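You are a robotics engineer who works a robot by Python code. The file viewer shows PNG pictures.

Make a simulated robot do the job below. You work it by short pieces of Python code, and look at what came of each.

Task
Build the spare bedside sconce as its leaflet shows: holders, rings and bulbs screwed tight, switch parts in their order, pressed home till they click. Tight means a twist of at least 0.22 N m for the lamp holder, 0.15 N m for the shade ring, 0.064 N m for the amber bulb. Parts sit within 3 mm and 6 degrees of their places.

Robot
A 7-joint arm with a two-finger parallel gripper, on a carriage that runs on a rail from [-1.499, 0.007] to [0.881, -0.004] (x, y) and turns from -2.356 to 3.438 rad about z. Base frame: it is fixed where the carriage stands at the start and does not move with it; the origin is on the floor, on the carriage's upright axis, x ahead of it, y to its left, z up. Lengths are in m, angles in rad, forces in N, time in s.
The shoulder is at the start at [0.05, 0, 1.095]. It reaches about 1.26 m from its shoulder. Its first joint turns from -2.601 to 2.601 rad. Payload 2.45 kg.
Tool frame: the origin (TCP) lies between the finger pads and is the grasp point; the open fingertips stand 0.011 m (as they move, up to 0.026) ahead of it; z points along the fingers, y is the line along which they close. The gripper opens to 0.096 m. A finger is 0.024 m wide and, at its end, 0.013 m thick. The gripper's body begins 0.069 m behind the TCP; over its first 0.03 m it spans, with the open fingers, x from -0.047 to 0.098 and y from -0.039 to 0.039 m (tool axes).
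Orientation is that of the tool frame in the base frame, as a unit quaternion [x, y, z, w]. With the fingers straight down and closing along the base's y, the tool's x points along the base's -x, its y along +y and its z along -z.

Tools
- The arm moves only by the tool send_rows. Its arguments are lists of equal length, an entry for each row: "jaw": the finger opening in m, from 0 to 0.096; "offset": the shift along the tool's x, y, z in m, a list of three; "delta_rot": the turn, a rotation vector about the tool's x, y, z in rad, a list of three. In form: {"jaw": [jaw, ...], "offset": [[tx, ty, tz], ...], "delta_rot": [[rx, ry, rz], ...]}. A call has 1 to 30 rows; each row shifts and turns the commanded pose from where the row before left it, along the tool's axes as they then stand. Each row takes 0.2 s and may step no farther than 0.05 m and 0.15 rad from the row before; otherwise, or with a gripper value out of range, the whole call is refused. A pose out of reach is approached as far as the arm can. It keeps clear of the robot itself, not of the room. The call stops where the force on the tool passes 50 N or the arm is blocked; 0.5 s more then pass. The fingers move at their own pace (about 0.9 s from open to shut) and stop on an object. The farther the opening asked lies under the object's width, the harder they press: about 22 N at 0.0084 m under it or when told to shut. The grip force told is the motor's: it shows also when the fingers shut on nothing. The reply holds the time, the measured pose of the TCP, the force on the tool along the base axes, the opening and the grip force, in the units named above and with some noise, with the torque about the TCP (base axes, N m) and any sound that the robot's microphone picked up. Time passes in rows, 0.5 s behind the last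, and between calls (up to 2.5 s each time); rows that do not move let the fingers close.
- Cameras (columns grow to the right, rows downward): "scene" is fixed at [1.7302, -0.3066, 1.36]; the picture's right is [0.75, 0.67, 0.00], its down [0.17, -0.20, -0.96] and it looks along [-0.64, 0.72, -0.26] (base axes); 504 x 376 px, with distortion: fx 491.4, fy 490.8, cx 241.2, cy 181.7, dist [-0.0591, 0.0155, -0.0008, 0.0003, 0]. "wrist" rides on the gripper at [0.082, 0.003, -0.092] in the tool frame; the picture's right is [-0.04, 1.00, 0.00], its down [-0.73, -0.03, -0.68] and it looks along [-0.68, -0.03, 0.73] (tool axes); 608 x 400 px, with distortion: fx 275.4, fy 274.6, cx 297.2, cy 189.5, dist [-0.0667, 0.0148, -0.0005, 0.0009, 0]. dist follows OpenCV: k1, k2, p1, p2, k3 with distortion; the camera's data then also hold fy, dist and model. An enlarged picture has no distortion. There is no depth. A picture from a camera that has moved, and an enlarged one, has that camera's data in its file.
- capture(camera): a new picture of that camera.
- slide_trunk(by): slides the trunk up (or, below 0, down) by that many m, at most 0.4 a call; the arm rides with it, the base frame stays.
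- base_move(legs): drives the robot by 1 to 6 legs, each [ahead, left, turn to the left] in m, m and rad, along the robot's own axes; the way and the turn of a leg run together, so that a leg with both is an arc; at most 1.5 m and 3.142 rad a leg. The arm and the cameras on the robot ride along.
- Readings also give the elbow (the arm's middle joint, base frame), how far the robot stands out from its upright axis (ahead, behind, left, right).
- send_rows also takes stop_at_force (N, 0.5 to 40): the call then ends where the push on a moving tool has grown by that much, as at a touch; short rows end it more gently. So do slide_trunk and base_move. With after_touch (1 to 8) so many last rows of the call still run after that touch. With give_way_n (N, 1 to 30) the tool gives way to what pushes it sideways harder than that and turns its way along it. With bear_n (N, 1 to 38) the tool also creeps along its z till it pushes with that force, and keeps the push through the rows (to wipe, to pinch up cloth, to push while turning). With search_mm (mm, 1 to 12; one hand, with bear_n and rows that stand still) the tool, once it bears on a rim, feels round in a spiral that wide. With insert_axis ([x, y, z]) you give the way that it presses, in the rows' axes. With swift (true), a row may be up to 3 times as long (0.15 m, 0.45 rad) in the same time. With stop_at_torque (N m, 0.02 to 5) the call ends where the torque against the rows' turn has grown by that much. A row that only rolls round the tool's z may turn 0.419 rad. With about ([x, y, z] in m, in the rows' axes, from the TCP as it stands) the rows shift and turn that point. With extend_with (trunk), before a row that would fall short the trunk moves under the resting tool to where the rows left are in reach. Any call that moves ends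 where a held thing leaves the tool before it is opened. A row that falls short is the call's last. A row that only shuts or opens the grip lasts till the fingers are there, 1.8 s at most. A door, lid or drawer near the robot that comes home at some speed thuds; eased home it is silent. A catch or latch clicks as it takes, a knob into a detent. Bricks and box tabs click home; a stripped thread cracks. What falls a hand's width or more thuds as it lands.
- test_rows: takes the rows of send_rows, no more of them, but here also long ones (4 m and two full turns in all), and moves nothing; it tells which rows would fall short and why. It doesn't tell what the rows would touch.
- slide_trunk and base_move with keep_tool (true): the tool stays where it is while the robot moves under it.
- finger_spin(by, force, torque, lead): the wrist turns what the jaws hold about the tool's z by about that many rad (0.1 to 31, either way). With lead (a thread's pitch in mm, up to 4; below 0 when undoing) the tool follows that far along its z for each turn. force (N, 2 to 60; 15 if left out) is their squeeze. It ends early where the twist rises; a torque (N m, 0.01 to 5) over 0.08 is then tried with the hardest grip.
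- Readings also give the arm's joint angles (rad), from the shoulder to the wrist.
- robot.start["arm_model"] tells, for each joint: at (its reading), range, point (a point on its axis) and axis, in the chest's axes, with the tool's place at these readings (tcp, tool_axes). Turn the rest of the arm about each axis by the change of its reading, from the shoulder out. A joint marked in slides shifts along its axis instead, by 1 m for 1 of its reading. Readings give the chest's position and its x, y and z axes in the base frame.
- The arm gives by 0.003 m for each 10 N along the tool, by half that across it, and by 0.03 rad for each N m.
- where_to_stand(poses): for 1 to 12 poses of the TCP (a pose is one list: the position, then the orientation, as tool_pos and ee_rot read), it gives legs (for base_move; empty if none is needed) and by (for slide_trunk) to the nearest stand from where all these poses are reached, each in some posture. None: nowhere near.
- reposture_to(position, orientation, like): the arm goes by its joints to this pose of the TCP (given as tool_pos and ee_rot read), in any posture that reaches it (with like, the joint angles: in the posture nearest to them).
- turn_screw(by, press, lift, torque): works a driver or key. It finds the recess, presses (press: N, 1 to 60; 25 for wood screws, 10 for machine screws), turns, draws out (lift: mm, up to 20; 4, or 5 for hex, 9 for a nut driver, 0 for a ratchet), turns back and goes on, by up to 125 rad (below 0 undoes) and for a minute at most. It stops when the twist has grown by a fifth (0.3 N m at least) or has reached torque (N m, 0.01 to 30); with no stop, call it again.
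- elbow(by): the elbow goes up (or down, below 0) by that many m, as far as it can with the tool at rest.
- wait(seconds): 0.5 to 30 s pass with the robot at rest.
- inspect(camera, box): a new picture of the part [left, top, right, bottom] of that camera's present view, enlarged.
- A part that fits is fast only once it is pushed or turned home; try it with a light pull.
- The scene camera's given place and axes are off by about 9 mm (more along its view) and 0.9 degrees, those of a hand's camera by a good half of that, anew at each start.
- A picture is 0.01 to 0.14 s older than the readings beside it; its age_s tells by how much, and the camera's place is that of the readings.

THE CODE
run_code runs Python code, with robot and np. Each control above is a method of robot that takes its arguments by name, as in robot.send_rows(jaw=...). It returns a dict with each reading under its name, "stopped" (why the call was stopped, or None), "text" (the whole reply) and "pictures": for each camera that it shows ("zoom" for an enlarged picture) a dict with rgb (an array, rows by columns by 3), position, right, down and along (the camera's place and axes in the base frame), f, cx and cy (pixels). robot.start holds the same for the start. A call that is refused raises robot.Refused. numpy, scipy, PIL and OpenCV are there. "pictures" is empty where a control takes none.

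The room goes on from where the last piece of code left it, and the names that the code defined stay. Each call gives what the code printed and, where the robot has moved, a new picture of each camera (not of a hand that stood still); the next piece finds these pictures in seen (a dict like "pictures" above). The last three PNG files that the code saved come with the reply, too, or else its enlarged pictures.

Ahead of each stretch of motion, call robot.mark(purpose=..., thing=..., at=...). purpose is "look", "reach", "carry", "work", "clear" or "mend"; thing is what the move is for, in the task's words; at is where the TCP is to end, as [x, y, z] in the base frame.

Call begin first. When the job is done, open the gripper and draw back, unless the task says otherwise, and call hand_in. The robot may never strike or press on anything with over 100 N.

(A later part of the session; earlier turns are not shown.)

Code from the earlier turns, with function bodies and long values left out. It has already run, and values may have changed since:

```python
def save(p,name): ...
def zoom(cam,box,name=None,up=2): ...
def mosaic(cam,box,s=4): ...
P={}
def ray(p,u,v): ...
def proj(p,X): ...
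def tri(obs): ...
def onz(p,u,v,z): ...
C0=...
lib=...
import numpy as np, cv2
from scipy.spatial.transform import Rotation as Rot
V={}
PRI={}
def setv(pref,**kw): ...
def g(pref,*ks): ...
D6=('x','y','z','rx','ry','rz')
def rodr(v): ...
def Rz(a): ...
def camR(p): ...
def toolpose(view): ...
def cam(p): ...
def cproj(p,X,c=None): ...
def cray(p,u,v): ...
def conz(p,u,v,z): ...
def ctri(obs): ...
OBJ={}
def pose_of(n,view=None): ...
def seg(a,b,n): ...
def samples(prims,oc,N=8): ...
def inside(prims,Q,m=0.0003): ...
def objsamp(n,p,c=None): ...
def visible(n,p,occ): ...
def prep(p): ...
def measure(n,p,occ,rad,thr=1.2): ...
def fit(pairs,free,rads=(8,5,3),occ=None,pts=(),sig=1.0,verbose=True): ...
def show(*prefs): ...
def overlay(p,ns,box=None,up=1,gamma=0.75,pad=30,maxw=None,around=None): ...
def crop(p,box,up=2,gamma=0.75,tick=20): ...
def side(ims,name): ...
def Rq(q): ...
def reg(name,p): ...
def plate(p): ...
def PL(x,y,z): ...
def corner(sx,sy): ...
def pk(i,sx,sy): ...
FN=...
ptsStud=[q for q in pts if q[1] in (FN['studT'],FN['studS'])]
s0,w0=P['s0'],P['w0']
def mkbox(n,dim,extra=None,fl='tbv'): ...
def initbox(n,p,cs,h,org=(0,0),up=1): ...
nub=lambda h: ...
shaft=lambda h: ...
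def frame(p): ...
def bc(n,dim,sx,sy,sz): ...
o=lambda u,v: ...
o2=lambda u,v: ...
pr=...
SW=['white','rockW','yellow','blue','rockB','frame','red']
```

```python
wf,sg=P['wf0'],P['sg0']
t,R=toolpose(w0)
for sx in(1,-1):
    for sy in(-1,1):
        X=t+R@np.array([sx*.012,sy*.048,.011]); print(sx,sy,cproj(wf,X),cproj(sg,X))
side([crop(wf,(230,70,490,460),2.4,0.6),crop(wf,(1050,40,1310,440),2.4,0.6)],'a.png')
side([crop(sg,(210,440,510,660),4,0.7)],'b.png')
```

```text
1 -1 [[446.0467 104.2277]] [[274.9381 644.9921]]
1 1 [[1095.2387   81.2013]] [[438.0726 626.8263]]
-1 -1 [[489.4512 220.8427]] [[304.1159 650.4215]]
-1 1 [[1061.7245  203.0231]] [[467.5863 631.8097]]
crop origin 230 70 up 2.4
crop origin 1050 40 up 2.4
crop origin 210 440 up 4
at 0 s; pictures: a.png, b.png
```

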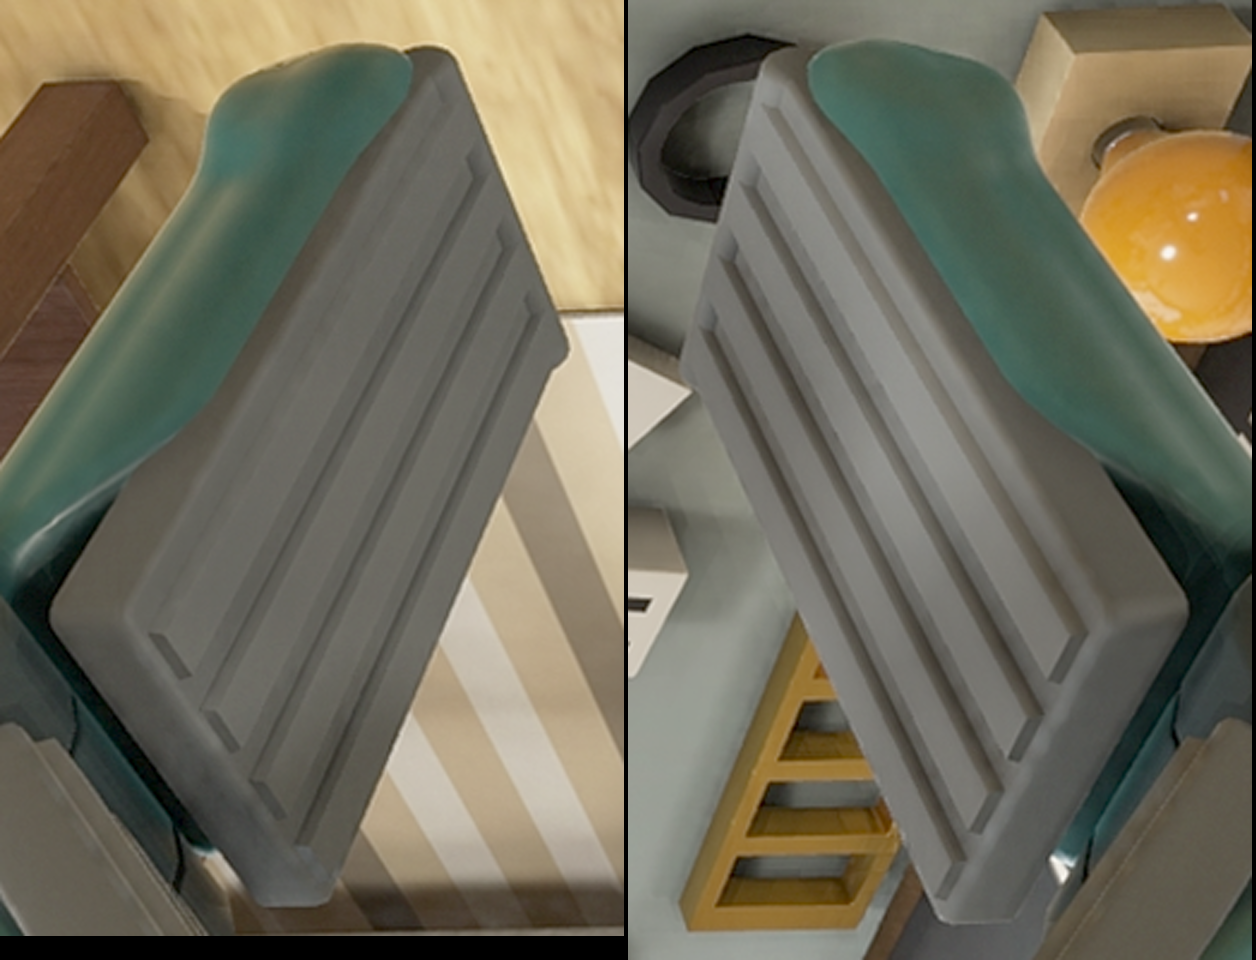

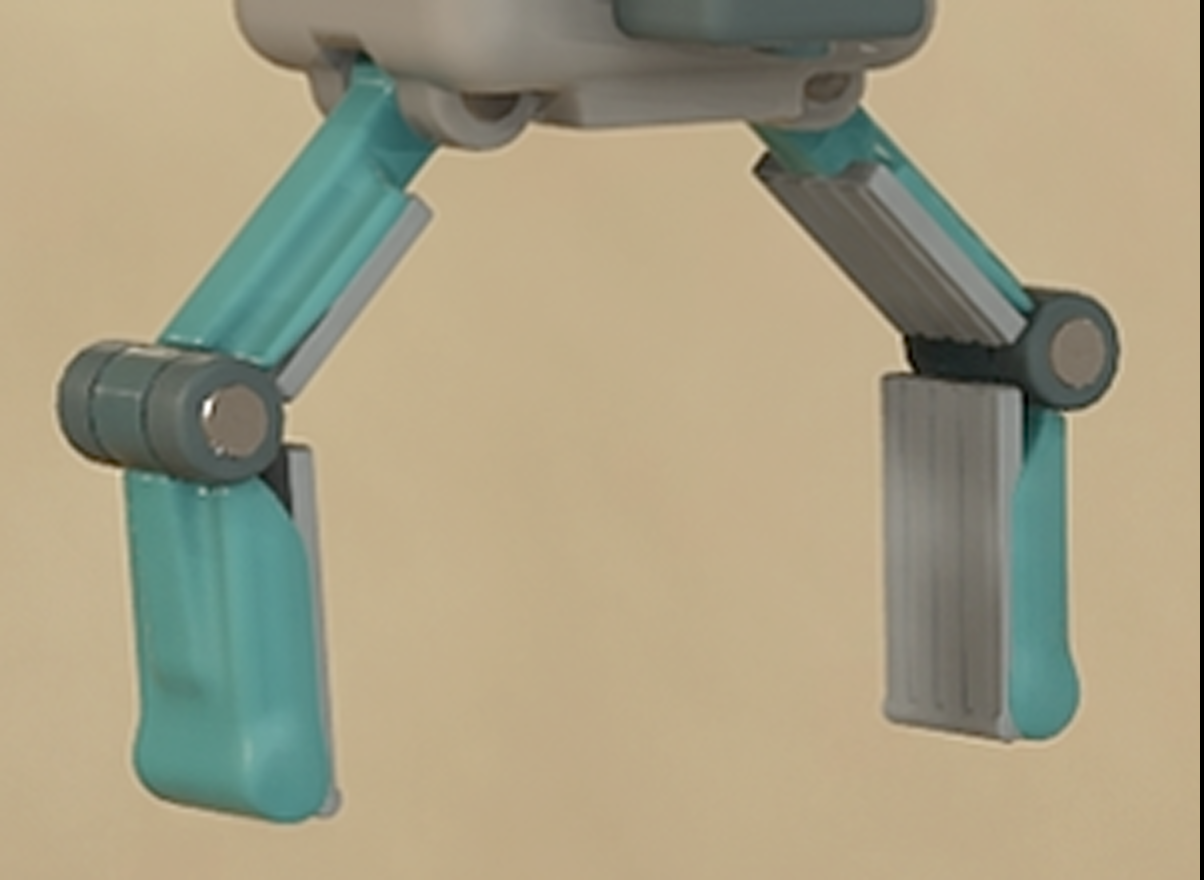

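```python
for k in ('x','y','z','rx','ry','rz'): pass
wf['id']='w0'
setv('fg',kx=0.014,ky=0.061,kz=-0.036,rp=0.005,ry=(0.0485,0.001),zt=-0.028,zb=(0.008,0.002),px=(0.011,0.001),pz=-0.031)
def TP(view,fn):
    def f():
        t,R=toolpose(view); return t+R@np.array(fn())
    return f
oL=lambda u,v:(230+(u+.5)/2.4-.5,70+(v+.5)/2.4-.5); oR=lambda u,v:(1050+(u-628+.5)/2.4-.5,40+(v+.5)/2.4-.5); oS=lambda u,v:(210+(u+.5)/4-.5,440+(v+.5)/4-.5)
F=lambda k:V['fg.'+k]
ptsF=[(wf,TP(w0,lambda:(F('kx'),-F('ky'),F('kz'))),(147,353),2.),(wf,TP(w0,lambda:(F('kx'),F('ky'),F('kz'))),(1389,310),2.),
 (sg,TP(w0,lambda:(-F('kx'),-F('ky'),F('kz'))),oS(234,421),0.7),(sg,TP(w0,lambda:(-F('kx'),F('ky'),F('kz'))),oS(1077,353),0.7)]
for i,(l,r) in enumerate([((170,657),(1067,657)),((222,733),(1022,738)),((268,800),(985,810)),((313,858),(950,878))]):
    ptsF+=[(wf,TP(w0,lambda i=i:((1.5-i)*F('rp'),-F('ry'),F('zt'))),oL(*l),1.5),(wf,TP(w0,lambda i=i:((1.5-i)*F('rp'),F('ry'),F('zt'))),oR(*r),1.5)]
for i,(l,r) in enumerate([((440,90),(772,103)),((475,165),(748,182)),((505,237),(728,252)),((532,305),(707,322))]):
    ptsF+=[(wf,TP(w0,lambda i=i:((1.5-i)*F('rp'),-F('ry'),F('zb'))),oL(*l),2.),(wf,TP(w0,lambda i=i:((1.5-i)*F('rp'),F('ry'),F('zb'))),oR(*r),2.)]
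ptsF+=[(sg,TP(w0,lambda:(F('px'),0.048,0.011)),oS(886,722),1.5),(sg,TP(w0,lambda:(-F('px'),0.048,0.011)),oS(1008,742),1.5),
       (sg,TP(w0,lambda:(F('px'),0.049,F('pz'))),oS(882,377),1.),(sg,TP(w0,lambda:(-F('px'),0.049,F('pz'))),oS(1003,389),1.)]
fit([(s0,['plate']+SW),(w0,['plate']+SW)],[n+'.' for n in SW]+['mod.','rock.','frd.','nub.','plate.','cs.','cw.','mat.z','fg.'],rads=(3,3),pts=ptsStud+ptsF,verbose=False)
show('fg','plate','cs','cw','mat','white')
print([np.round(cproj(p,fn())[0]-uv,1).tolist() for p,fn,uv,s in ptsF])
side([crop(s0,(750,365,1100,500),3.5,0.5)],'a.png')
for d in (0.010,0.012,0.014): print(d,(cproj(s0,pk(3,-1,1)()-[0,0,d])-[750,365])*3.5)
```

```text
fg: kx=12.94(0.32) ky=60.60(0.43) kz=-36.03(0.58) rp=5.54(0.07) ry=2.81(0.02) zt=-31.72(0.61) zb=10.34(0.65) px=11.86(0.42) pz=-32.04(0.64)
plate: x=832.24(1.62) y=598.48(0.70) yaw=0.40(0.10) a=435.24(2.26) b=108.75(0.57) h=19.26(0.12) k0=54.55(0.32) kp=39.58(0.22) ka=29.09(0.21) kb=44.57(0.26) ky=-0.09(0.10) sT=-148.51(0.79) sS=-49.45(0.30) sr=4.43(0.05) hT=67.32(0.66) hS=42.01(0.60) sy=0.05(0.08)
cs: x=-15.32(6.36) y=6.43(4.64) z=2.51(1.29) rx=0.61(0.03) ry=-0.71(0.03) rz=-0.08(0.09)
cw: x=-6.01(0.50) y=1.34(0.22) z=4.94(0.76) rx=0.06(0.05) ry=-0.44(0.03) rz=0.46(0.10)
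mat: z=874.17(1.57)
white: x=870.71(1.81) y=716.49(1.10) yaw=81.18(0.49)
[[1.4, -2.1], [1.5, 2.8], [0.3, 0.4], [0.2, -0.1], [-1.8, -1.3], [-0.5, -0.1], [-1.9, -1.9], [0.8, -0.4], [-1.2, -1.2], [0.2, 0.4], [-1.6, 1.1], [-0.0, 0.3], [5.5, 3.6], [-1.3, 0.3], [3.4, 2.8], [-0.4, -0.4], [2.6, 1.4], [-0.5, 0.6], [2.5, 0.1], [0.2, -0.1], [-0.3, 0.6], [-1.2, 0.5], [-1.0, -0.5], [-1.4, 0.5]]
crop origin 750 365 up 3.5
0.01 [[994.2075 354.7592]]
0.012 [[993.7204 370.0788]]
0.014 [[993.2337 385.3856]]
at 0 s; pictures: a.png
```

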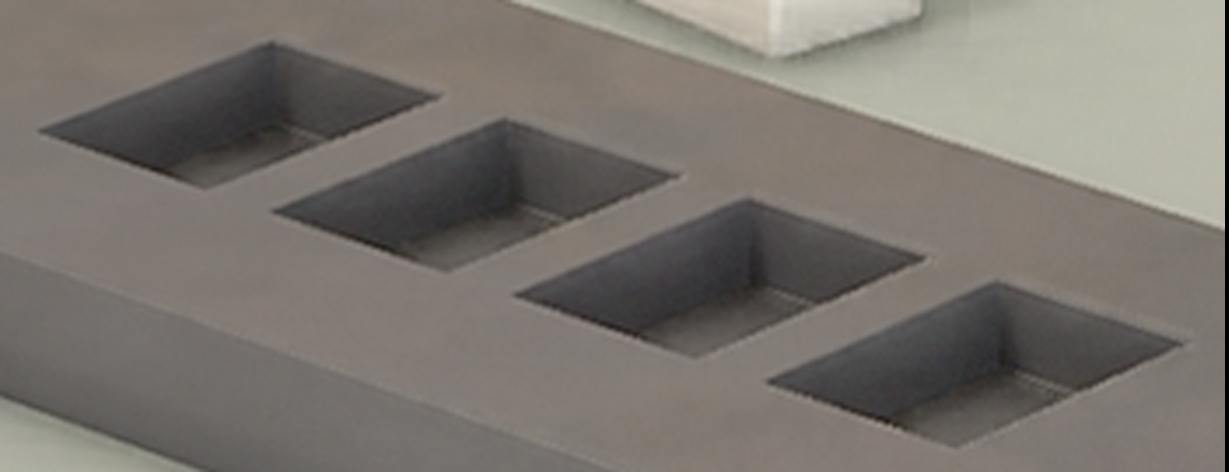

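```python
mot = r'''
from scipy.spatial.transform import Slerp
RD=np.array([[-1,0,0],[0,1,0],[0,0,-1.]])
def Ry_(psi): return Rz(psi)@RD
def yaw_of(R): return np.arctan2(-R[1,0],-R[0,0])
def tilt_of(R): return np.degrees(R[:2,2])
LOG=[]
def brief(r):
    R=Rot.from_quat(r['ee_rot']).as_matrix()
    extra=[l for l in r['text'].split('\n') if l.split(':')[0] not in ('time','tool_pos','ee_rot','force','ft_torque','opening','gripper_force','joint angles','elbow','trunk travel left (down, up)','robot x, y, heading','stands out','chest position','chest axes')]
    print('t=%.1f'%r['time'],'pos',r['tool_pos'],'yaw %.2f'%np.degrees(yaw_of(R)),'tilt',np.round(tilt_of(R),2),'F',r['force'],'T',r['ft_torque'],'open',r['opening'],'gf',r['gripper_force'],'| d(mm)',np.round(1000*(np.array(r['tool_pos'])-CMD['t']),1),'q7 %.2f'%r['joint angles'][6],'|',r['stopped'],extra)
def note_result(r,resync=None):
    global last
    last=r; LOG.append({k:v for k,v in r.items() if k!='pictures'})
    if resync if resync is not None else r['stopped']:
        CMD['t']=np.array(r['tool_pos']); CMD['R']=Rot.from_quat(r['ee_rot']).as_matrix()
    brief(r); return r
def rows_from(poses,jaws):
    t,R=CMD['t'].copy(),CMD['R'].copy(); off=[];dr=[]
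    for (t2,R2) in poses:
        off.append([float(x) for x in R.T@(t2-t)]); dr.append([float(x) for x in Rot.from_matrix(R.T@R2).as_rotvec()]); t,R=t2,R2
    return dict(jaw=[float(j) for j in jaws],offset=off,delta_rot=dr)
def plan(wps,R=None,jaw=None,vmax=0.042,acc=0.014,wmax=0.135,rc=0.04,rspan=(0,1),jspan=(0,0.6),vend=0.004,dyaw=None):
    """rounded polyline from the commanded pose; the hand turns and the jaw changes on the way"""
    pts=[CMD['t']]+[np.array(w,float) for w in wps]; D=[pts[0]]
    for i in range(1,len(pts)-1):
        a,b,c=pts[i-1],pts[i],pts[i+1]; l1,l2=np.linalg.norm(b-a),np.linalg.norm(c-b)
        r1=min(rc,l1*(0.5 if i>1 else 0.6)); r2=min(rc,l2*(0.5 if i<len(pts)-2 else 0.6))
        p0=b+(a-b)/max(l1,1e-9)*r1; p2=b+(c-b)/max(l2,1e-9)*r2
        for s in np.linspace(0,1,25): D.append((1-s)**2*p0+2*s*(1-s)*b+s*s*p2)
    D.append(pts[-1]); D=np.array(D); L=np.r_[0,np.cumsum(np.linalg.norm(np.diff(D,axis=0),axis=1))]+np.arange(len(D))*1e-9
    u=np.linspace(0,1,601); X=np.stack([np.interp(u*L[-1],L,D[:,k]) for k in range(3)],1)
    R=CMD['R'] if R is None else R
    rv=Rot.from_matrix(R@CMD['R'].T).as_rotvec()
    if dyaw is None: Rf=lambda s: rodr(rv*s)@CMD['R']; ang=np.linalg.norm(rv)
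    else:
        dy=dyaw+((yaw_of(R)-yaw_of(CMD['R'])-dyaw+np.pi)%(2*np.pi)-np.pi); r2=Rot.from_matrix(R@(Rz(dy)@CMD['R']).T).as_rotvec()
        Rf=lambda s: rodr(r2*s)@Rz(dy*s)@CMD['R']; ang=abs(dy)+np.linalg.norm(r2)
    w=np.clip((u-rspan[0])/(rspan[1]-rspan[0]),0,1); w=0.6*w+0.4*w*w*(3-2*w)
    ds=L[-1]/600; vl=np.full(601,vmax); dw=np.gradient(w)*ang
    vl=np.minimum(vl,wmax*ds/np.maximum(dw,1e-12))
    T=np.gradient(X,axis=0)/ds; kap=np.linalg.norm(np.gradient(T,axis=0),axis=1)/ds
    vl=np.minimum(vl,np.sqrt(acc*1.0/np.maximum(kap,1e-6)).clip(0.008)); vl[0]=min(vl[0],0.008); vl[-1]=min(vl[-1],vend)
    for i in range(1,601): vl[i]=min(vl[i],np.sqrt(vl[i-1]**2+2*acc*ds))
    for i in range(599,-1,-1): vl[i]=min(vl[i],np.sqrt(vl[i+1]**2+2*acc*0.7*ds))
    tt=np.r_[0,np.cumsum(2*ds/(vl[1:]+vl[:-1]))]; n=max(1,int(np.ceil(tt[-1])))
    uu=np.interp(np.arange(1,n+1)/n*tt[-1],tt,u)
    poses=[(np.array([np.interp(s,u,X[:,k]) for k in range(3)]),Rf(np.interp(s,u,w))) for s in uu]
    j0=CMD['jaw']; jaw=j0 if jaw is None else jaw
    jaws=[jaw if s>=jspan[0] else j0 for s in uu]
    return poses,jaws
def send(poses,jaws,resync=None,**kw):
    r=None
    for i in range(0,len(poses),30):
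        rows=rows_from(poses[i:i+30],jaws[i:i+30])
        r=robot.send_rows(**rows,**kw)
        CMD['t'],CMD['R']=poses[i:i+30][-1]; CMD['jaw']=jaws[i:i+30][-1]
        note_result(r,resync)
        if r['stopped']: break
    return r
def go(wps,R=None,jaw=None,then=None,**kw):
    sk={k:kw.pop(k) for k in list(kw) if k in('stop_at_force','resync','extend_with')}
    poses,jaws=plan(wps,R,jaw,**kw)
    for j in (then or []): poses.append(poses[-1]); jaws.append(j)
    print(len(poses),'rows'); return send(poses,jaws,**sk)
def hold(jaws,**kw): return send([(CMD['t'],CMD['R'])]*len(jaws),jaws,**kw)
def mark(purpose,thing,at): robot.mark(purpose=purpose,thing=thing,at=[round(float(a),4) for a in at])
def rawbox(cam_,X,pad):
    """raw-pixel box round base-frame points X in the present view"""
    p=dict(robot.capture(camera=cam_)['pictures'][cam_]); q=(np.atleast_2d(X)-p['position'])@camR(p); q=q[q[:,2]>0.02]
    K=np.array([[p['f'],0,p['cx']],[0,p['fy'],p['cy']],[0,0,1]])
    q[:,:2]=np.clip(q[:,:2]/q[:,2:],-1.4,1.4); q[:,2]=1
    uv=cv2.projectPoints(q,np.zeros(3),np.zeros(3),K,p['dist'])[0].reshape(-1,2); H,W=p['rgb'].shape[:2]
    return [max(0,uv[:,0].min()-pad),max(0,uv[:,1].min()-pad),min(W,uv[:,0].max()+pad),min(H,uv[:,1].max()+pad)]
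def snap(name,cam_,X=None,pad=25,s=None,box=None):
    box=box or rawbox(cam_,X,pad); p=reg(name,mosaic(cam_,box,s or (6 if cam_=='scene' else 3)))
    p['jaw']=last['opening']; p['read']=(np.array(last['tool_pos']),Rot.from_quat(last['ee_rot']).as_matrix()); p['cmd']=(CMD['t'].copy(),CMD['R'].copy())
    return p
'''
open('mot.py','w').write(mot); exec(mot)
CMD=dict(t=np.array([0.5275,0.549,1.172]),R=RD.copy(),jaw=0.096); last=robot.start
mark('reach','white switch module',[0.828,0.549,1.172])
r=robot.base_move(legs=[[0.30,0,0]]); print(r['text'])
note_result(r,True)
```

```text
time: 2.3
tool_pos: [0.8235, 0.5467, 1.1731]
ee_rot: [0.001, 1.0, 0.0, 0.0]
force: [-0.8, 0.4, 0.0]
ft_torque: [0.04, 0.02, 0.01]
opening: 0.096
gripper_force: 0.0
joint angles: [-0.855, 1.955, 0.173, 0.152, 0.0, -1.955, 0.855]
elbow: [0.7638, 0.4782, 1.3538]
trunk travel left (down, up): [-0.6, 0.11]
robot x, y, heading: [0.296, 0.0003, -0.001]
stands out: [0.795, 2.006, 0.619, 0.219]
chest position: [0.2958, -0.002, 1.0948]
chest axes: [[1.0, -0.0001, -0.0001], [0.0001, 1.0, -0.0002], [0.0001, 0.0002, 1.0]]
t=2.3 pos [0.8235, 0.5467, 1.1731] yaw -0.11 tilt [0. 0.] F [-0.8, 0.4, 0.0] T [0.04, 0.02, 0.01] open 0.096 gf 0.0 | d(mm) [0. 0. 0.] q7 0.85 | None []
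at 2 s; pictures: scene, wrist
```

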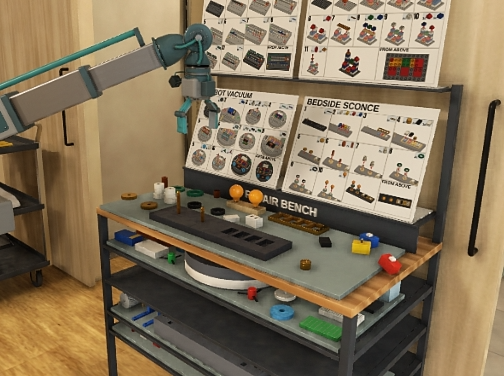

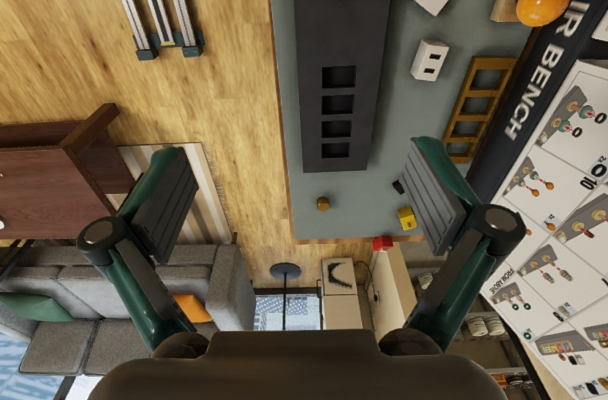

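```python
setv('fk',y0=0.0225,L=0.053)
def knuck(j):
    ky=V['fg.ky']-(0.096-j)/2; y0,L=g('fk','y0','L')
    return ky, np.sqrt(L*L-(ky-y0)**2)-np.sqrt(L*L-(V['fg.ky']-y0)**2)
def tipz(j): return 0.011+knuck(j)[1]
def tool_at(p):
    if p['cam']=='wrist': return toolpose(p)
    if p.get('twin'): return toolpose(P[p['twin']])
    return p['read']
def grip(p):
    t,R=tool_at(p); j=p.get('jaw',0.096); ky,dz=knuck(j); tz=0.011+dz; pr=[]
    for s in(-1,1):
        pr+=[('box',0,s*(j/2+0.007),0.025,0.015,tz-0.045,tz+0.0005,''),('box',0,s*ky,0.027,0.02,tz-0.057,tz-0.037,'')]
        for a in(.2,.4,.6,.8,1.):
            y=ky+(0.0225-ky)*a; z=(tz-0.047)*(1-a)+a*(-0.073); pr.append(('box',0,s*(y-0.002),0.025,0.021,z-0.008,z+0.008,''))
    pr.append(('box',-0.005,0,0.075,0.08,-0.15,-0.071,''))
    return t,R,pr
OBJ['grip']=grip
for p in (s0,w0): p['occ']=['grip']; p['read']=w0['tool']
w0.pop('mask')
def look(name,X,pad=25,sw=3,scene=True,spad=None,XS=None):
    w=snap('w'+name,'wrist',X,pad,sw); w['occ']=['grip']
    if not scene: return w,None
    s=snap('s'+name,'scene',X if XS is None else XS,spad or pad*0.6,6); s['occ']=['grip']; s['twin']='w'+name
    return w,s
w1=snap('w1','wrist',box=[280,0,520,260],s=4); w1['occ']=['grip']
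print(w1['tool'][0],np.degrees(yaw_of(w1['tool'][1])),tilt_of(w1['tool'][1]))
CAL=[(s0,['plate']+SW),(w0,['plate']+SW),(w1,['plate']+SW)]
GL=[n+'.' for n in SW]+['mod.','rock.','frd.','nub.','plate.','cs.','cw.','mat.z','fg.']
for k in D6: PRI['v_w1.'+k]=(0,0.005)
fit([CAL[-1]],['v_w1.'],rads=(14,8,4)); show('v_w1')
for k in D6: PRI['v_w1.'+k]=(0,0.0005 if len(k)==1 else 0.001)
fit(CAL,GL+['v_w0.','v_w1.'],rads=(3,3),pts=ptsStud+ptsF)
show('plate','cs','cw','mat','white','v_w0','v_w1','mod')
side([overlay(w1,['plate']+SW,maxw=1000)],'a.png')
```

```text
[0.823  0.5481 1.1722] -0.003263414546677559 [-0.032  -0.0849]
w1/w: plate(181,0.28) white(41,0.40) rockW(27,0.11) yellow(106,0.44) blue(52,2.21) rockB(27,0.28) frame(259,0.33) red(100,0.45) 
v_w1: x=-1.57(0.09) y=-0.82(0.15) z=-0.05(0.15) rx=-0.04(0.03) ry=-0.01(0.02) rz=0.01(0.01)
s0/s: plate(350,0.16) white(42,0.37) rockW(47,0.21) yellow(105,0.48) blue(91,0.27) rockB(63,0.14) frame(286,0.30) red(100,0.45) 
w0/w: plate(321,0.15) white(42,0.16) rockW(63,0.16) yellow(106,0.43) blue(103,0.25) rockB(63,0.30) frame(205,0.17) red(100,0.71) 
w1/w: plate(180,0.12) white(41,0.29) rockW(27,0.11) yellow(106,0.34) blue(45,1.20) rockB(26,0.20) frame(259,0.14) red(100,0.30) 
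plate: x=833.30(0.63) y=599.84(0.52) yaw=0.55(0.09) a=436.76(0.99) b=109.19(0.26) h=19.32(0.08) k0=54.75(0.14) kp=39.73(0.10) ka=29.35(0.11) kb=44.95(0.13) ky=-0.00(0.06) sT=-149.02(0.37) sS=-49.61(0.19) sr=4.44(0.05) hT=67.59(0.58) hS=42.19(0.57) sy=0.04(0.08)
cs: x=-8.89(2.83) y=5.87(2.45) z=3.93(1.03) rx=0.61(0.03) ry=-0.73(0.02) rz=0.04(0.09)
cw: x=-5.67(0.33) y=0.94(0.20) z=4.75(0.60) rx=-0.05(0.05) ry=-0.45(0.05) rz=0.32(0.09)
mat: z=873.23(0.92)
white: x=871.79(0.70) y=718.33(0.67) yaw=81.65(0.33)
v_w0: x=0.16(0.48) y=0.18(0.42) z=0.28(0.38) rx=-0.07(0.04) ry=0.02(0.04) rz=0.00(0.04)
v_w1: x=-0.13(0.48) y=-0.20(0.42) z=-0.29(0.38) rx=-0.02(0.04) ry=0.01(0.04) rz=0.01(0.04)
mod: a=26.95(0.11) b=42.91(0.13) h=25.30(0.09)
at 2 s; pictures: a.png
```

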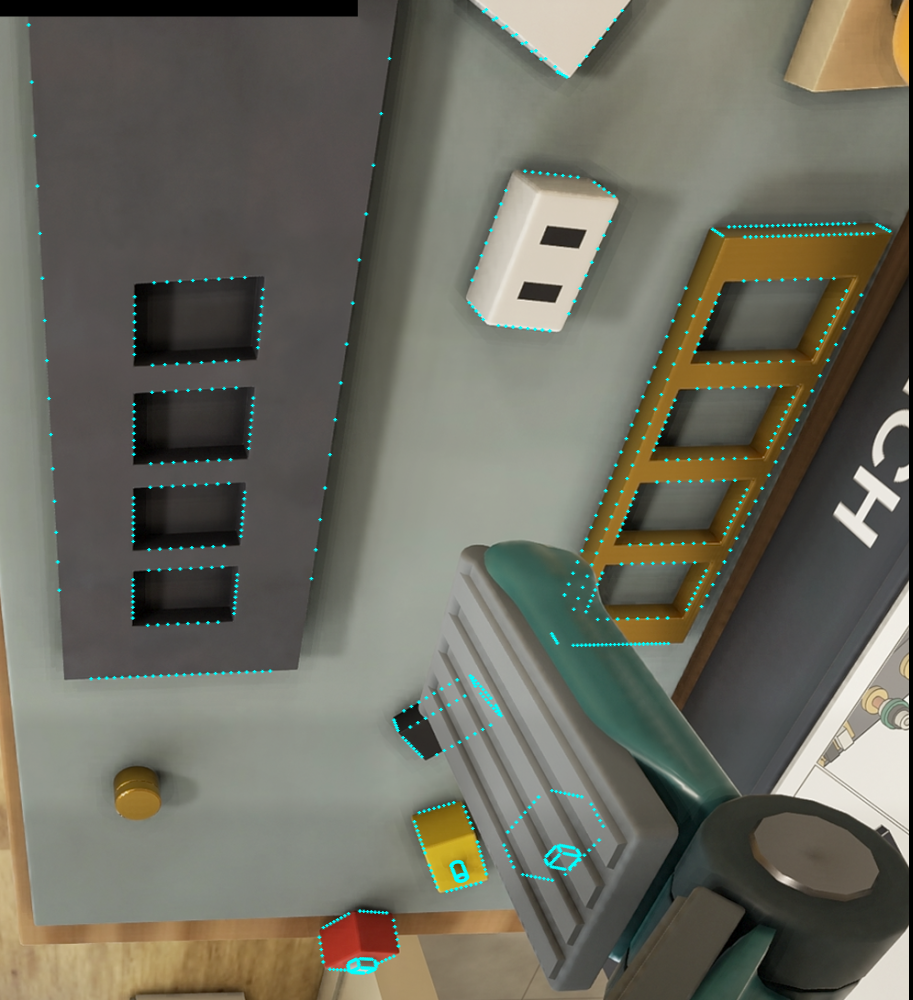

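```python
lib=lib.replace("s=np.arange(0.0015,0.25,0.001)","s=np.r_[np.arange(0.0015,0.06,0.001),np.arange(0.06,0.62,0.002)]")
src=lib[lib.index('def visible'):lib.index('def prep')]; exec(src); open('lib.py','w').write(lib)
CMD['t']=np.array([0.8231,0.5474,1.1724]); CMD['R']=RD.copy()
tw=np.array([V['white.x'],V['white.y'],0.962])
mark('reach','white switch module',[tw[0],tw[1],0.9125])
go([tw+[0,-0.01,0.06],tw],R=Ry_(V['white.yaw']),jaw=0.064,rspan=(0,0.9),rc=0.08)
```

```text
14 rows
t=5.7 pos [0.8722, 0.7172, 0.9624] yaw 81.81 tilt [-0.1  -0.24] F [-0.3, 0.9, 0.1] T [0.01, 0.01, 0.01] open 0.0642 gf 0.1 | d(mm) [ 0.4 -1.1  0.4] q7 -0.49 | None ["joints allow a turn about the tool's z of: [3.491, -2.443]"]
at 6 s; pictures: scene, wrist
```

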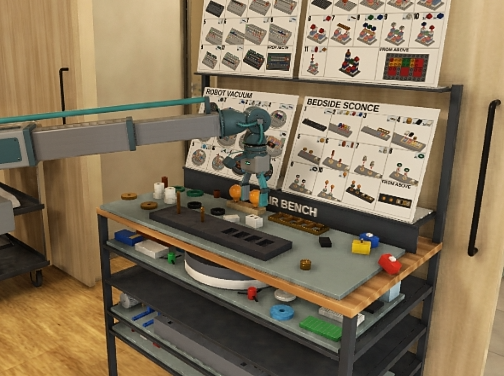

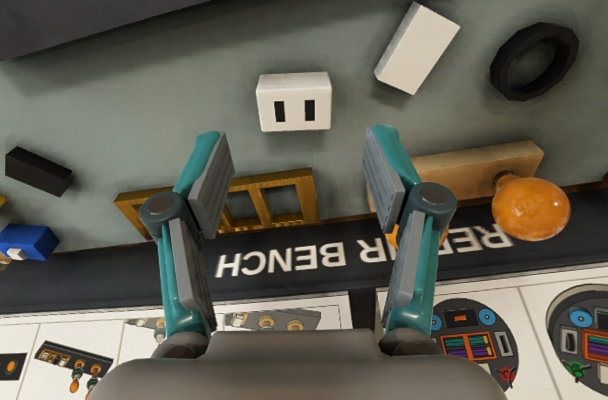

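```python
w2=snap('w2','wrist',box=[0,0,500,270],s=3); w2['occ']=['grip']
s2=snap('s2','scene',box=[215,160,300,240],s=6); s2['occ']=['grip']; s2['twin']='w2'
def vtool(p):
    t,R=toolpose(p); t0,R0_=p['tool']
    print(p['id'],'fit',t,'yaw %.2f'%np.degrees(yaw_of(R)),tilt_of(R).round(2),'| pic',t0,'%.2f'%np.degrees(yaw_of(R0_)),tilt_of(R0_).round(2),'| cmd',p['cmd'][0],'%.2f'%np.degrees(yaw_of(p['cmd'][1])),tilt_of(p['cmd'][1]).round(2))
def locate(p,ns,rads=(14,8,4),verbose=True):
    n='v_'+p['id']
    for k in D6: PRI[n+'.'+k]=(0,0.002 if len(k)==1 else 0.003)
    fit([(p,ns)],[n+'.'],rads=rads,verbose=verbose)
    for k in D6: PRI[n+'.'+k]=(0,0.0006 if len(k)==1 else 0.0012)
    if verbose: vtool(p)
locate(w2,['plate']+SW)
CAL.append((w2,['plate']+SW))
fit(CAL,GL+['v_w0.','v_w1.','v_w2.'],rads=(4,3),pts=ptsStud+ptsF)
show('plate','cs','cw','mat','white','v_w0','v_w1','v_w2','mod'); vtool(w2)
side([overlay(w2,['plate']+SW,box=(0,0,2000,2000),maxw=1600)],'a.png'); side([overlay(s2,['white','rockW','plate'],box=(0,0,2000,2000),up=2)],'b.png')
```

```text
w2/w: plate(7,0.67) white(42,0.44) rockW(50,0.44) yellow(4,0.16) blue(92,0.55) rockB(63,0.50) frame(153,0.37) 
w2 fit [0.8702 0.7174 0.9627] yaw 81.80 [ 0.04 -0.28] | pic [0.8714 0.7189 0.9615] 81.88 [ 0.06 -0.22] | cmd [0.8718 0.7183 0.962 ] 81.65 [0. 0.]
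s0/s: plate(350,0.16) white(42,0.39) rockW(47,0.20) yellow(105,0.42) blue(91,0.25) rockB(63,0.16) frame(286,0.33) red(100,0.40) 
w0/w: plate(321,0.14) white(42,0.18) rockW(53,0.13) yellow(106,0.43) blue(104,0.23) rockB(63,0.37) frame(122,0.10) red(100,0.61) 
w1/w: plate(180,0.12) white(41,0.19) rockW(27,0.11) yellow(90,0.33) rockB(15,0.08) frame(233,0.17) red(100,0.26) 
w2/w: plate(7,0.21) white(42,0.25) rockW(50,0.18) yellow(4,0.39) blue(92,0.42) rockB(63,0.14) frame(154,0.26) 
plate: x=833.82(0.43) y=600.45(0.38) yaw=0.61(0.08) a=438.20(0.69) b=109.60(0.19) h=19.38(0.07) k0=54.95(0.12) kp=39.85(0.07) ka=29.44(0.10) kb=45.09(0.10) ky=-0.03(0.06) sT=-149.51(0.28) sS=-49.79(0.17) sr=4.45(0.05) hT=67.83(0.57) hS=42.35(0.57) sy=0.01(0.08)
cs: x=-4.98(2.18) y=3.29(1.94) z=4.97(0.97) rx=0.61(0.03) ry=-0.75(0.02) rz=0.05(0.08)
cw: x=-5.33(0.27) y=0.87(0.17) z=4.53(0.57) rx=-0.08(0.04) ry=-0.45(0.04) rz=0.29(0.07)
mat: z=872.07(0.72)
white: x=872.39(0.45) y=719.34(0.45) yaw=81.64(0.22)
v_w0: x=-0.19(0.44) y=0.22(0.40) z=0.17(0.34) rx=-0.07(0.04) ry=0.02(0.04) rz=0.02(0.03)
v_w1: x=0.51(0.35) y=0.09(0.36) z=-0.53(0.35) rx=-0.01(0.04) ry=0.00(0.04) rz=0.01(0.04)
v_w2: x=-0.43(0.43) y=-0.46(0.45) z=0.50(0.41) rx=-0.01(0.05) ry=0.01(0.04) rz=-0.04(0.04)
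mod: a=26.97(0.09) b=43.16(0.09) h=25.41(0.07)
w2 fit [0.8709 0.7185 0.962 ] yaw 81.84 [ 0.05 -0.23] | pic [0.8714 0.7189 0.9615] 81.88 [ 0.06 -0.22] | cmd [0.8718 0.7183 0.962 ] 81.65 [0. 0.]
at 6 s; pictures: a.png, b.png
```

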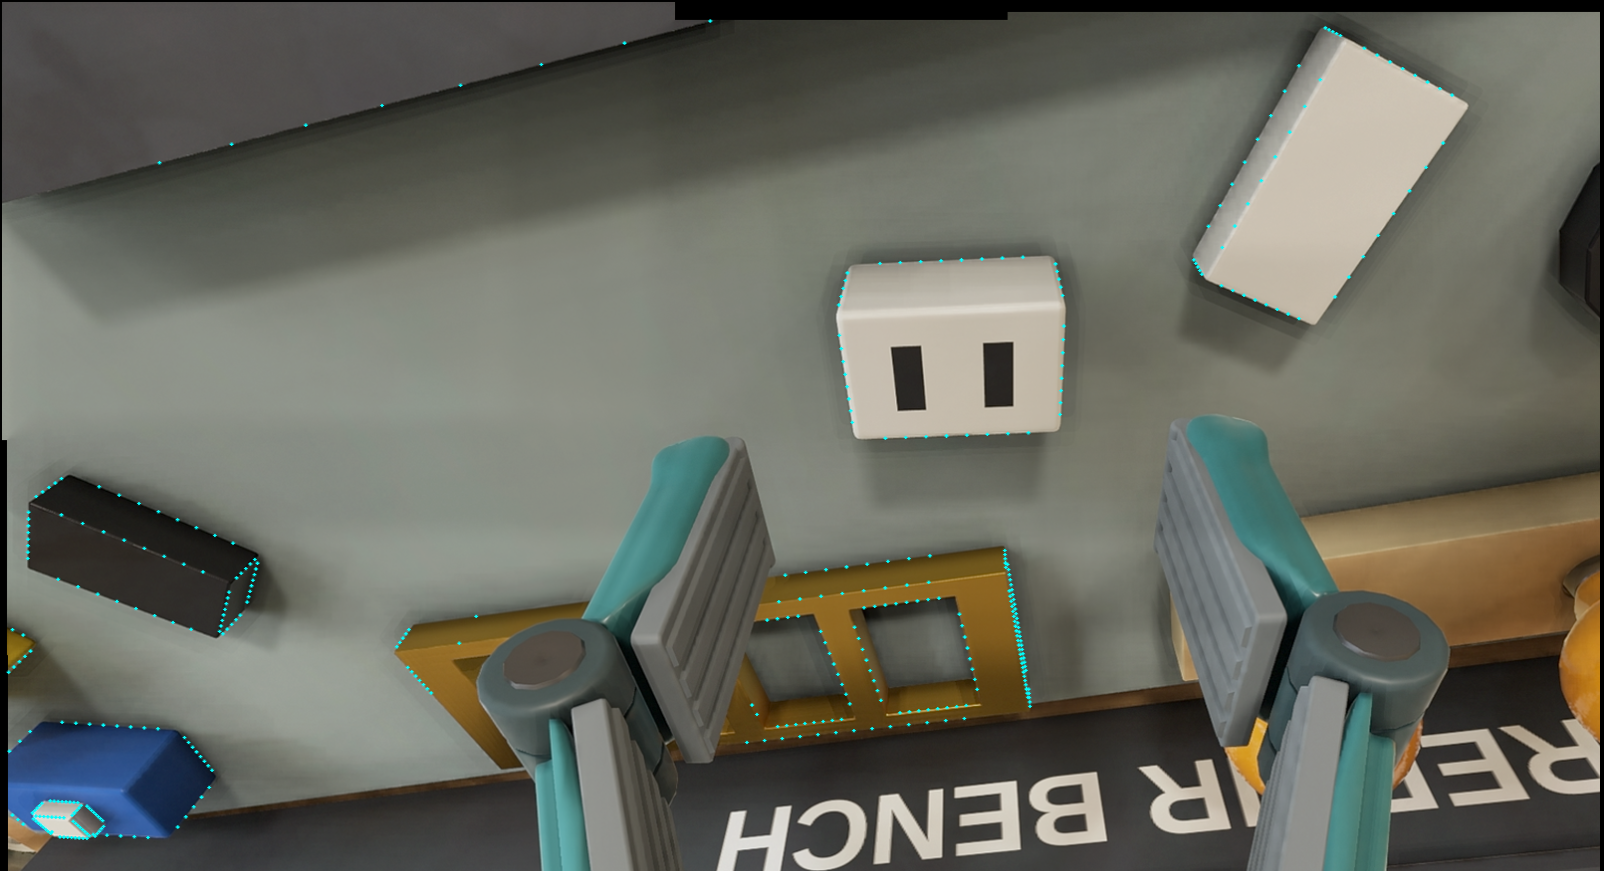

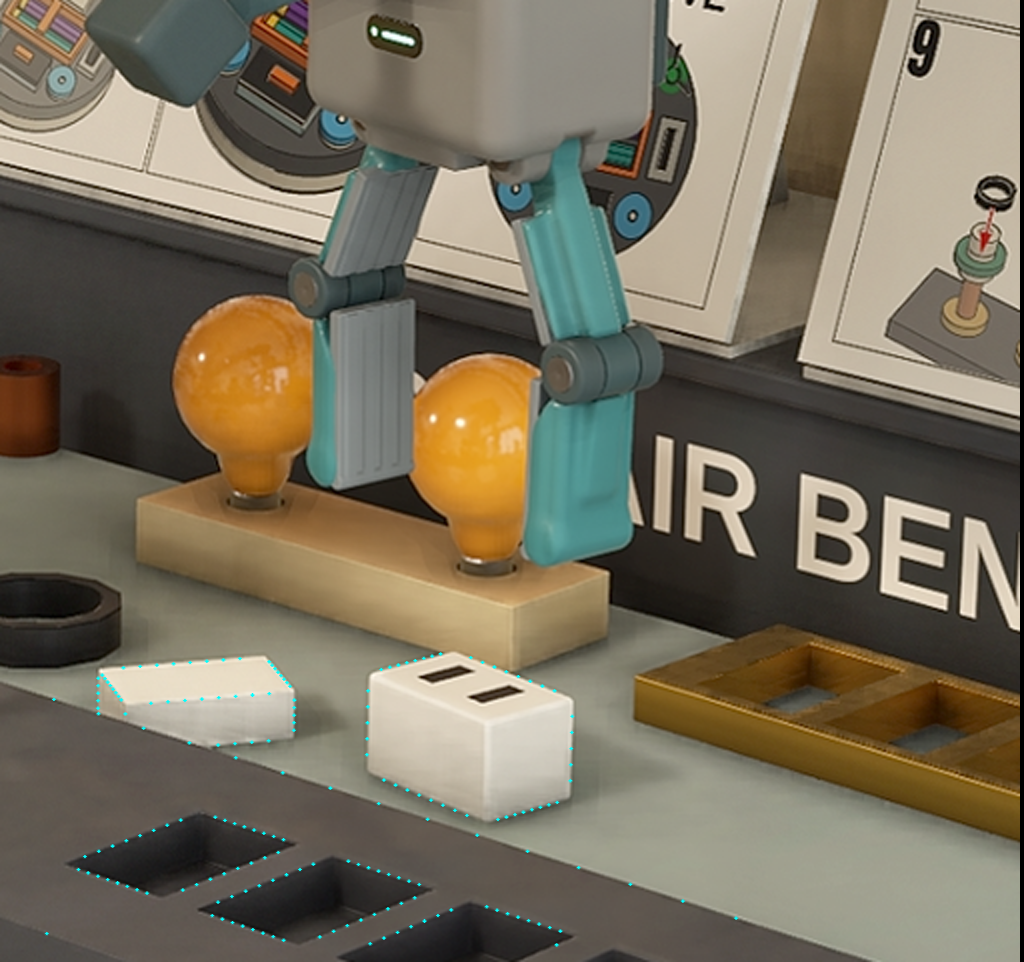

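```python
k=w2['rgb'].shape[1]/1600
setv('k2',ky=0.0447,kz=-0.026)
p2=[(w2,TP(w2,lambda:(F('kx'),-V['k2.ky'],V['k2.kz'])),(544*k,659*k),1.5),(w2,TP(w2,lambda:(F('kx'),V['k2.ky'],V['k2.kz'])),(1377*k,631*k),1.5),
    (s2,TP(w2,lambda:(F('kx'),V['k2.ky'],V['k2.kz'])),(305/2-.25,290/2-.25),1.),(s2,TP(w2,lambda:(F('kx'),-V['k2.ky'],V['k2.kz'])),(560/2-.25,376/2-.25),1.)]
fit([],['k2.'],rads=(0,),pts=p2); show('k2','fg'); print([np.round(cproj(p,fn())[0]-uv,1).tolist() for p,fn,uv,s in p2])
for y0 in (0.02,0.0225,0.025,0.028):
  for L in (0.048,0.05,0.053,0.056):
    setv('fk',y0=y0,L=L); print(y0,L,[round(tipz(j)*1000,1) for j in (0.0642,0.044,0.02,0.0)])
```

```text
k2: ky=45.11(0.12) kz=-25.17(0.14)
fg: kx=13.24(0.29) ky=60.91(0.26) kz=-36.22(0.55) rp=5.59(0.07) ry=2.84(0.01) zt=-31.67(0.56) zb=10.75(0.62) px=11.96(0.42) pz=-32.37(0.62)
[[-1.2, -0.1], [-1.0, -0.0], [0.0, 0.2], [-0.1, -0.3]]
0.02 0.048 [np.float64(26.9), np.float64(31.5), np.float64(33.8), np.float64(33.4)]
0.02 0.05 [np.float64(25.5), np.float64(30.0), np.float64(32.2), np.float64(31.7)]
0.02 0.053 [np.float64(24.0), np.float64(28.2), np.float64(30.2), np.float64(29.8)]
0.02 0.056 [np.float64(22.9), np.float64(26.7), np.float64(28.7), np.float64(28.3)]
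0.0225 0.048 [np.float64(24.6), np.float64(28.6), np.float64(30.2), np.float64(29.2)]
0.0225 0.05 [np.float64(23.6), np.float64(27.4), np.float64(29.0), np.float64(28.1)]
0.0225 0.053 [np.float64(22.5), np.float64(26.0), np.float64(27.5), np.float64(26.6)]
0.0225 0.056 [np.float64(21.5), np.float64(24.9), np.float64(26.2), np.float64(25.4)]
0.025 0.048 [np.float64(22.8), np.float64(26.1), np.float64(27.1), np.float64(25.6)]
0.025 0.05 [np.float64(22.0), np.float64(25.2), np.float64(26.2), np.float64(24.7)]
0.025 0.053 [np.float64(21.1), np.float64(24.1), np.float64(25.0), np.float64(23.6)]
0.025 0.056 [np.float64(20.3), np.float64(23.1), np.float64(24.0), np.float64(22.7)]
0.028 0.048 [np.float64(20.9), np.float64(23.6), np.float64(23.8), np.float64(21.6)]
0.028 0.05 [np.float64(20.4), np.float64(22.9), np.float64(23.1), np.float64(21.0)]
0.028 0.053 [np.float64(19.7), np.float64(22.0), np.float64(22.2), np.float64(20.3)]
0.028 0.056 [np.float64(19.0), np.float64(21.3), np.float64(21.5), np.float64(19.6)]
at 6 s; pictures: none, as the robot has not moved
```

```python
setv('fk',y0=0.025,L=0.050)
ERR=dict(t=np.zeros(3),yaw=0.)
def seterr(p):
    t,R=toolpose(p); ERR['t']=t-p['cmd'][0]; ERR['yaw']=(yaw_of(R)-yaw_of(p['cmd'][1])+np.pi)%(2*np.pi)-np.pi
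    print('err mm',(ERR['t']*1000).round(2),'yaw %.2f'%np.degrees(ERR['yaw']))
def pocket(i,dz=0): return PL(V['plate.k0']+i*V['plate.kp'],V['plate.ky'],V['plate.h']+dz)
seterr(w2)
zg=V['mat.z']+0.026-0.0115+tipz(0.044)
tg=np.array([V['white.x'],V['white.y'],zg]); print(tg)
mark('reach','white switch module',tg)
r=go([tg-ERR['t']],R=Ry_(V['white.yaw']-ERR['yaw']),jaw=0.058,vmax=0.02,rspan=(0,0.6))
if not r['stopped']:
    r=hold([0.03])
    if 0.039<r['opening']<0.046:
        hov=pocket(3,0.015+zg-V['mat.z'])
        mark('carry','white switch module',pocket(3,-0.012+zg-V['mat.z']))
        go([CMD['t']+[0,0,0.06],hov+[0,0,0.025],hov],R=Ry_(V['plate.yaw']),rspan=(0.08,0.88),rc=0.035)
```

```text
err mm [-0.86  0.14 -0.  ] yaw 0.19
[0.8724 0.7193 0.9118]
4 rows
t=7.0 pos [0.8755, 0.7185, 0.9192] yaw 81.40 tilt [0.98 0.09] F [4.2, -1.5, 15.4] T [-0.06, -0.64, 0.05] open 0.0603 gf 5.0 | d(mm) [ 2.2 -0.7  7.4] q7 -0.48 | None ["joints allow a turn about the tool's z of: [3.491, -2.443]"]
t=8.0 pos [0.8755, 0.7191, 0.9228] yaw 81.41 tilt [1.39 0.14] F [3.1, -0.5, 23.1] T [0.07, -0.66, 0.02] open 0.031 gf 3.1 | d(mm) [ 2.2 -0.1 11. ] q7 -0.48 | None ['mean force: [5.55, -0.36, 20.57]', "joints allow a turn about the tool's z of: [3.491, -2.443]"]
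at 8 s; pictures: scene, wrist
```

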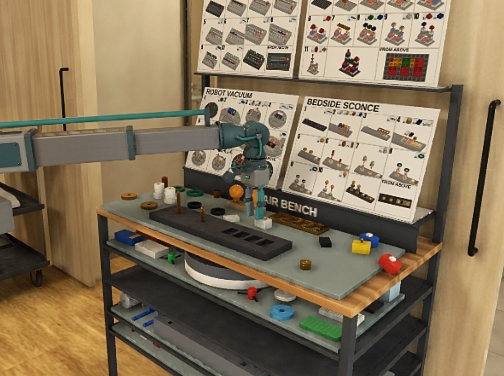

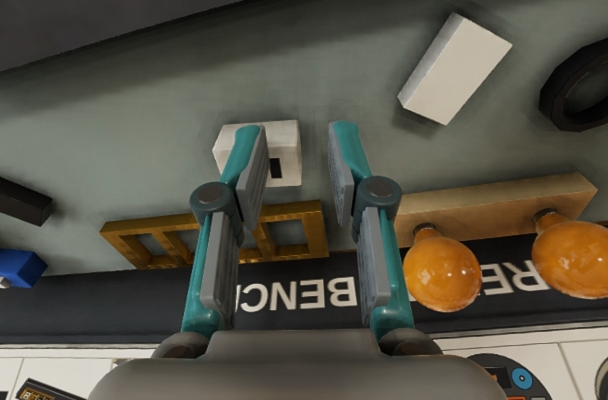

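```python
for l in LOG[-3:]: print(l['time'],l['joint angles'],l['chest position'],l['trunk travel left (down, up)'],l['robot x, y, heading'])
w3=snap('w3','wrist',box=[100,0,560,270],s=3); w3['occ']=['grip']
s3=snap('s3','scene',box=[215,170,300,240],s=6); s3['occ']=['grip']; s3['twin']='w3'
locate(w3,['plate','rockW','frame'])
side([overlay(w3,['plate']+SW,box=(0,0,2000,2000),maxw=1300)],'a.png'); side([overlay(s3,['white','rockW','plate'],box=(0,0,2000,2000),up=2)],'b.png')
```

```text
5.7 [-0.941, 1.665, 0.227, 0.208, -0.002, -1.667, -0.487] [0.2961, -0.0022, 1.0948] [-0.6, 0.11] [0.2965, 0.0003, -0.001]
7.0 [-0.941, 1.614, 0.225, 0.208, -0.014, -1.606, -0.478] [0.2969, -0.0032, 1.0953] [-0.6, 0.11] [0.2982, -0.0014, -0.003]
8.0 [-0.942, 1.618, 0.225, 0.208, -0.019, -1.604, -0.476] [0.2965, -0.0039, 1.0951] [-0.6, 0.11] [0.298, -0.0014, -0.003]
w3/w: plate(5,0.26) rockW(50,0.21) frame(186,0.17) 
w3 fit [0.8738 0.7189 0.923 ] yaw 81.31 [ 1.5  -0.02] | pic [0.8735 0.719  0.9219] 81.41 [1.39 0.02] | cmd [0.8733 0.7192 0.9118] 81.45 [0. 0.]
at 8 s; pictures: a.png, b.png
```

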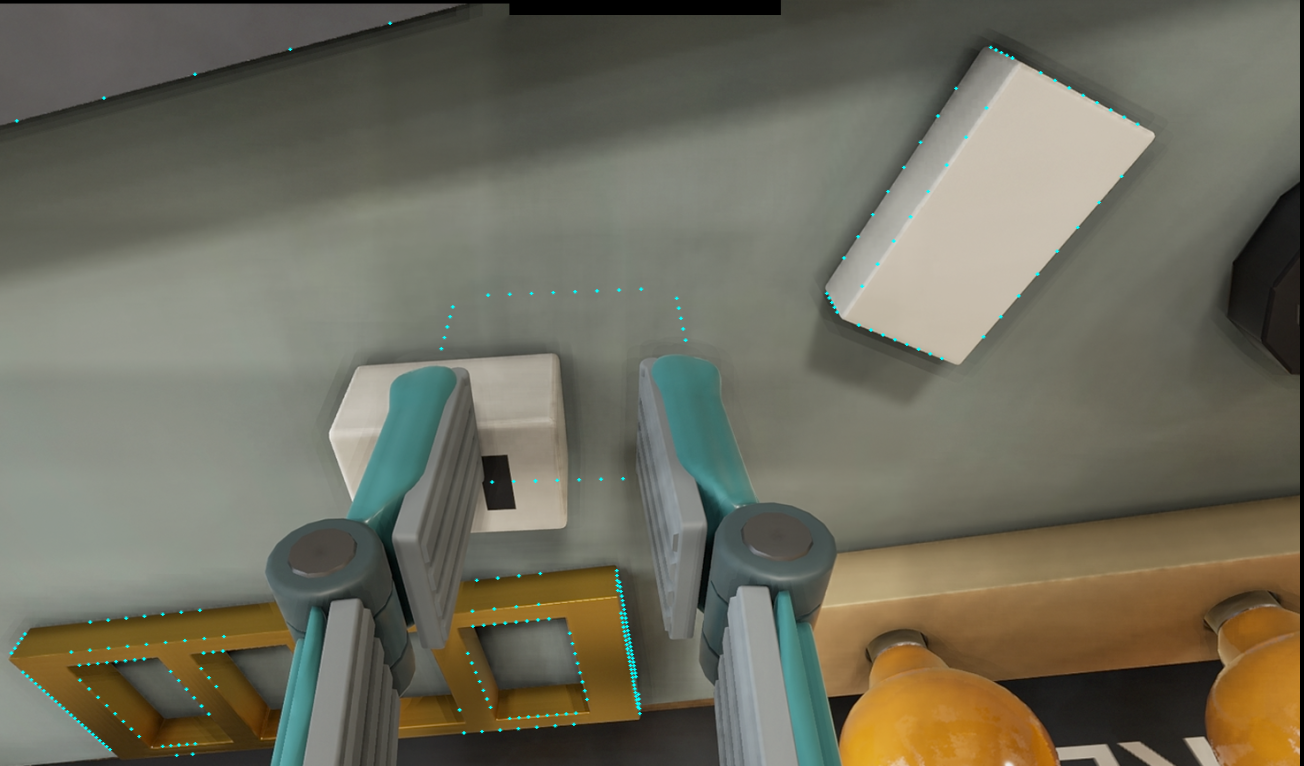

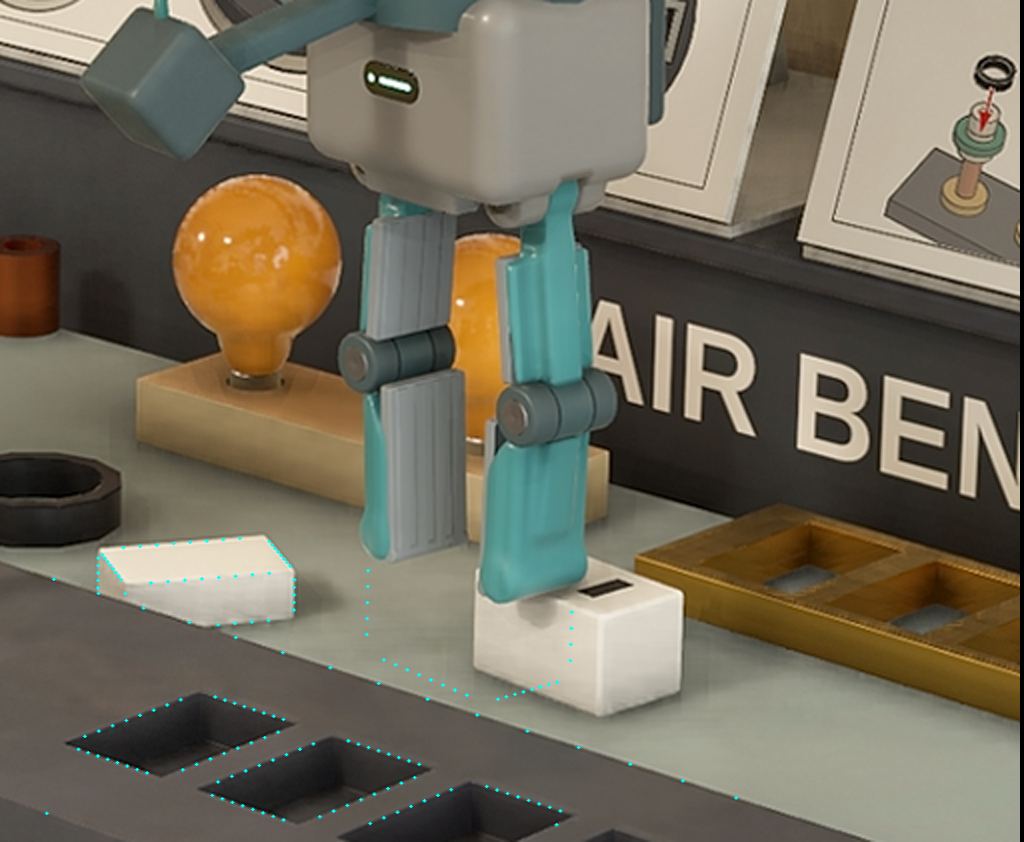

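```python
# keep the calibration on things that have not moved
for k in ('x','y','yaw'): V['white0.'+k]=V['white.'+k]
mkbox('white0','mod',fl='tbvs')
CAL=[(p,[('white0' if n=='white' else n) for n in ns]) for p,ns in CAL]; GL=[('white0.' if n=='white.' else n) for n in GL]
X=conz(s3,601/2,716/2,V['mat.z']); print(X, bc('white','mod',-1,-1,0)())
d=X-bc('white','mod',-1,-1,0)(); V['white.x']+=d[0]; V['white.y']+=d[1]
fit([(s3,['white']),(w3,['white'])],['white.'],rads=(8,5,3)); show('white')
side([overlay(w3,['white'],up=1.5),overlay(s3,['white'],up=3)],'a.png')
tw=np.array([V['white.x'],V['white.y'],0.936])
mark('mend','white switch module',tw)
p1,j1=plan([CMD['t']+[0,0,0.024],tw],R=Ry_(V['white.yaw']),jaw=0.064,vmax=0.012,rc=0.008,jspan=(0.42,1),rspan=(0.4,1))
print(len(p1),j1); send(p1,j1);
```

```text
[0.9174 0.7149 0.8721] [0.8918 0.7029 0.8721]
s3/s: white(31,0.35) 
w3/w: white(28,0.24) 
white: x=897.10(0.05) y=729.80(0.07) yaw=83.70(0.30)
5 [0.03, 0.064, 0.064, 0.064, 0.064]
t=9.4 pos [0.8981, 0.729, 0.9367] yaw 83.68 tilt [-0.16  0.01] F [-0.7, -0.4, 0.5] T [0.01, -0.01, 0.02] open 0.0641 gf 0.3 | d(mm) [ 1.  -0.8  0.7] q7 -0.54 | None ["joints allow a turn about the tool's z of: [3.491, -2.443]"]
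at 9 s; pictures: scene, wrist, a.png
```

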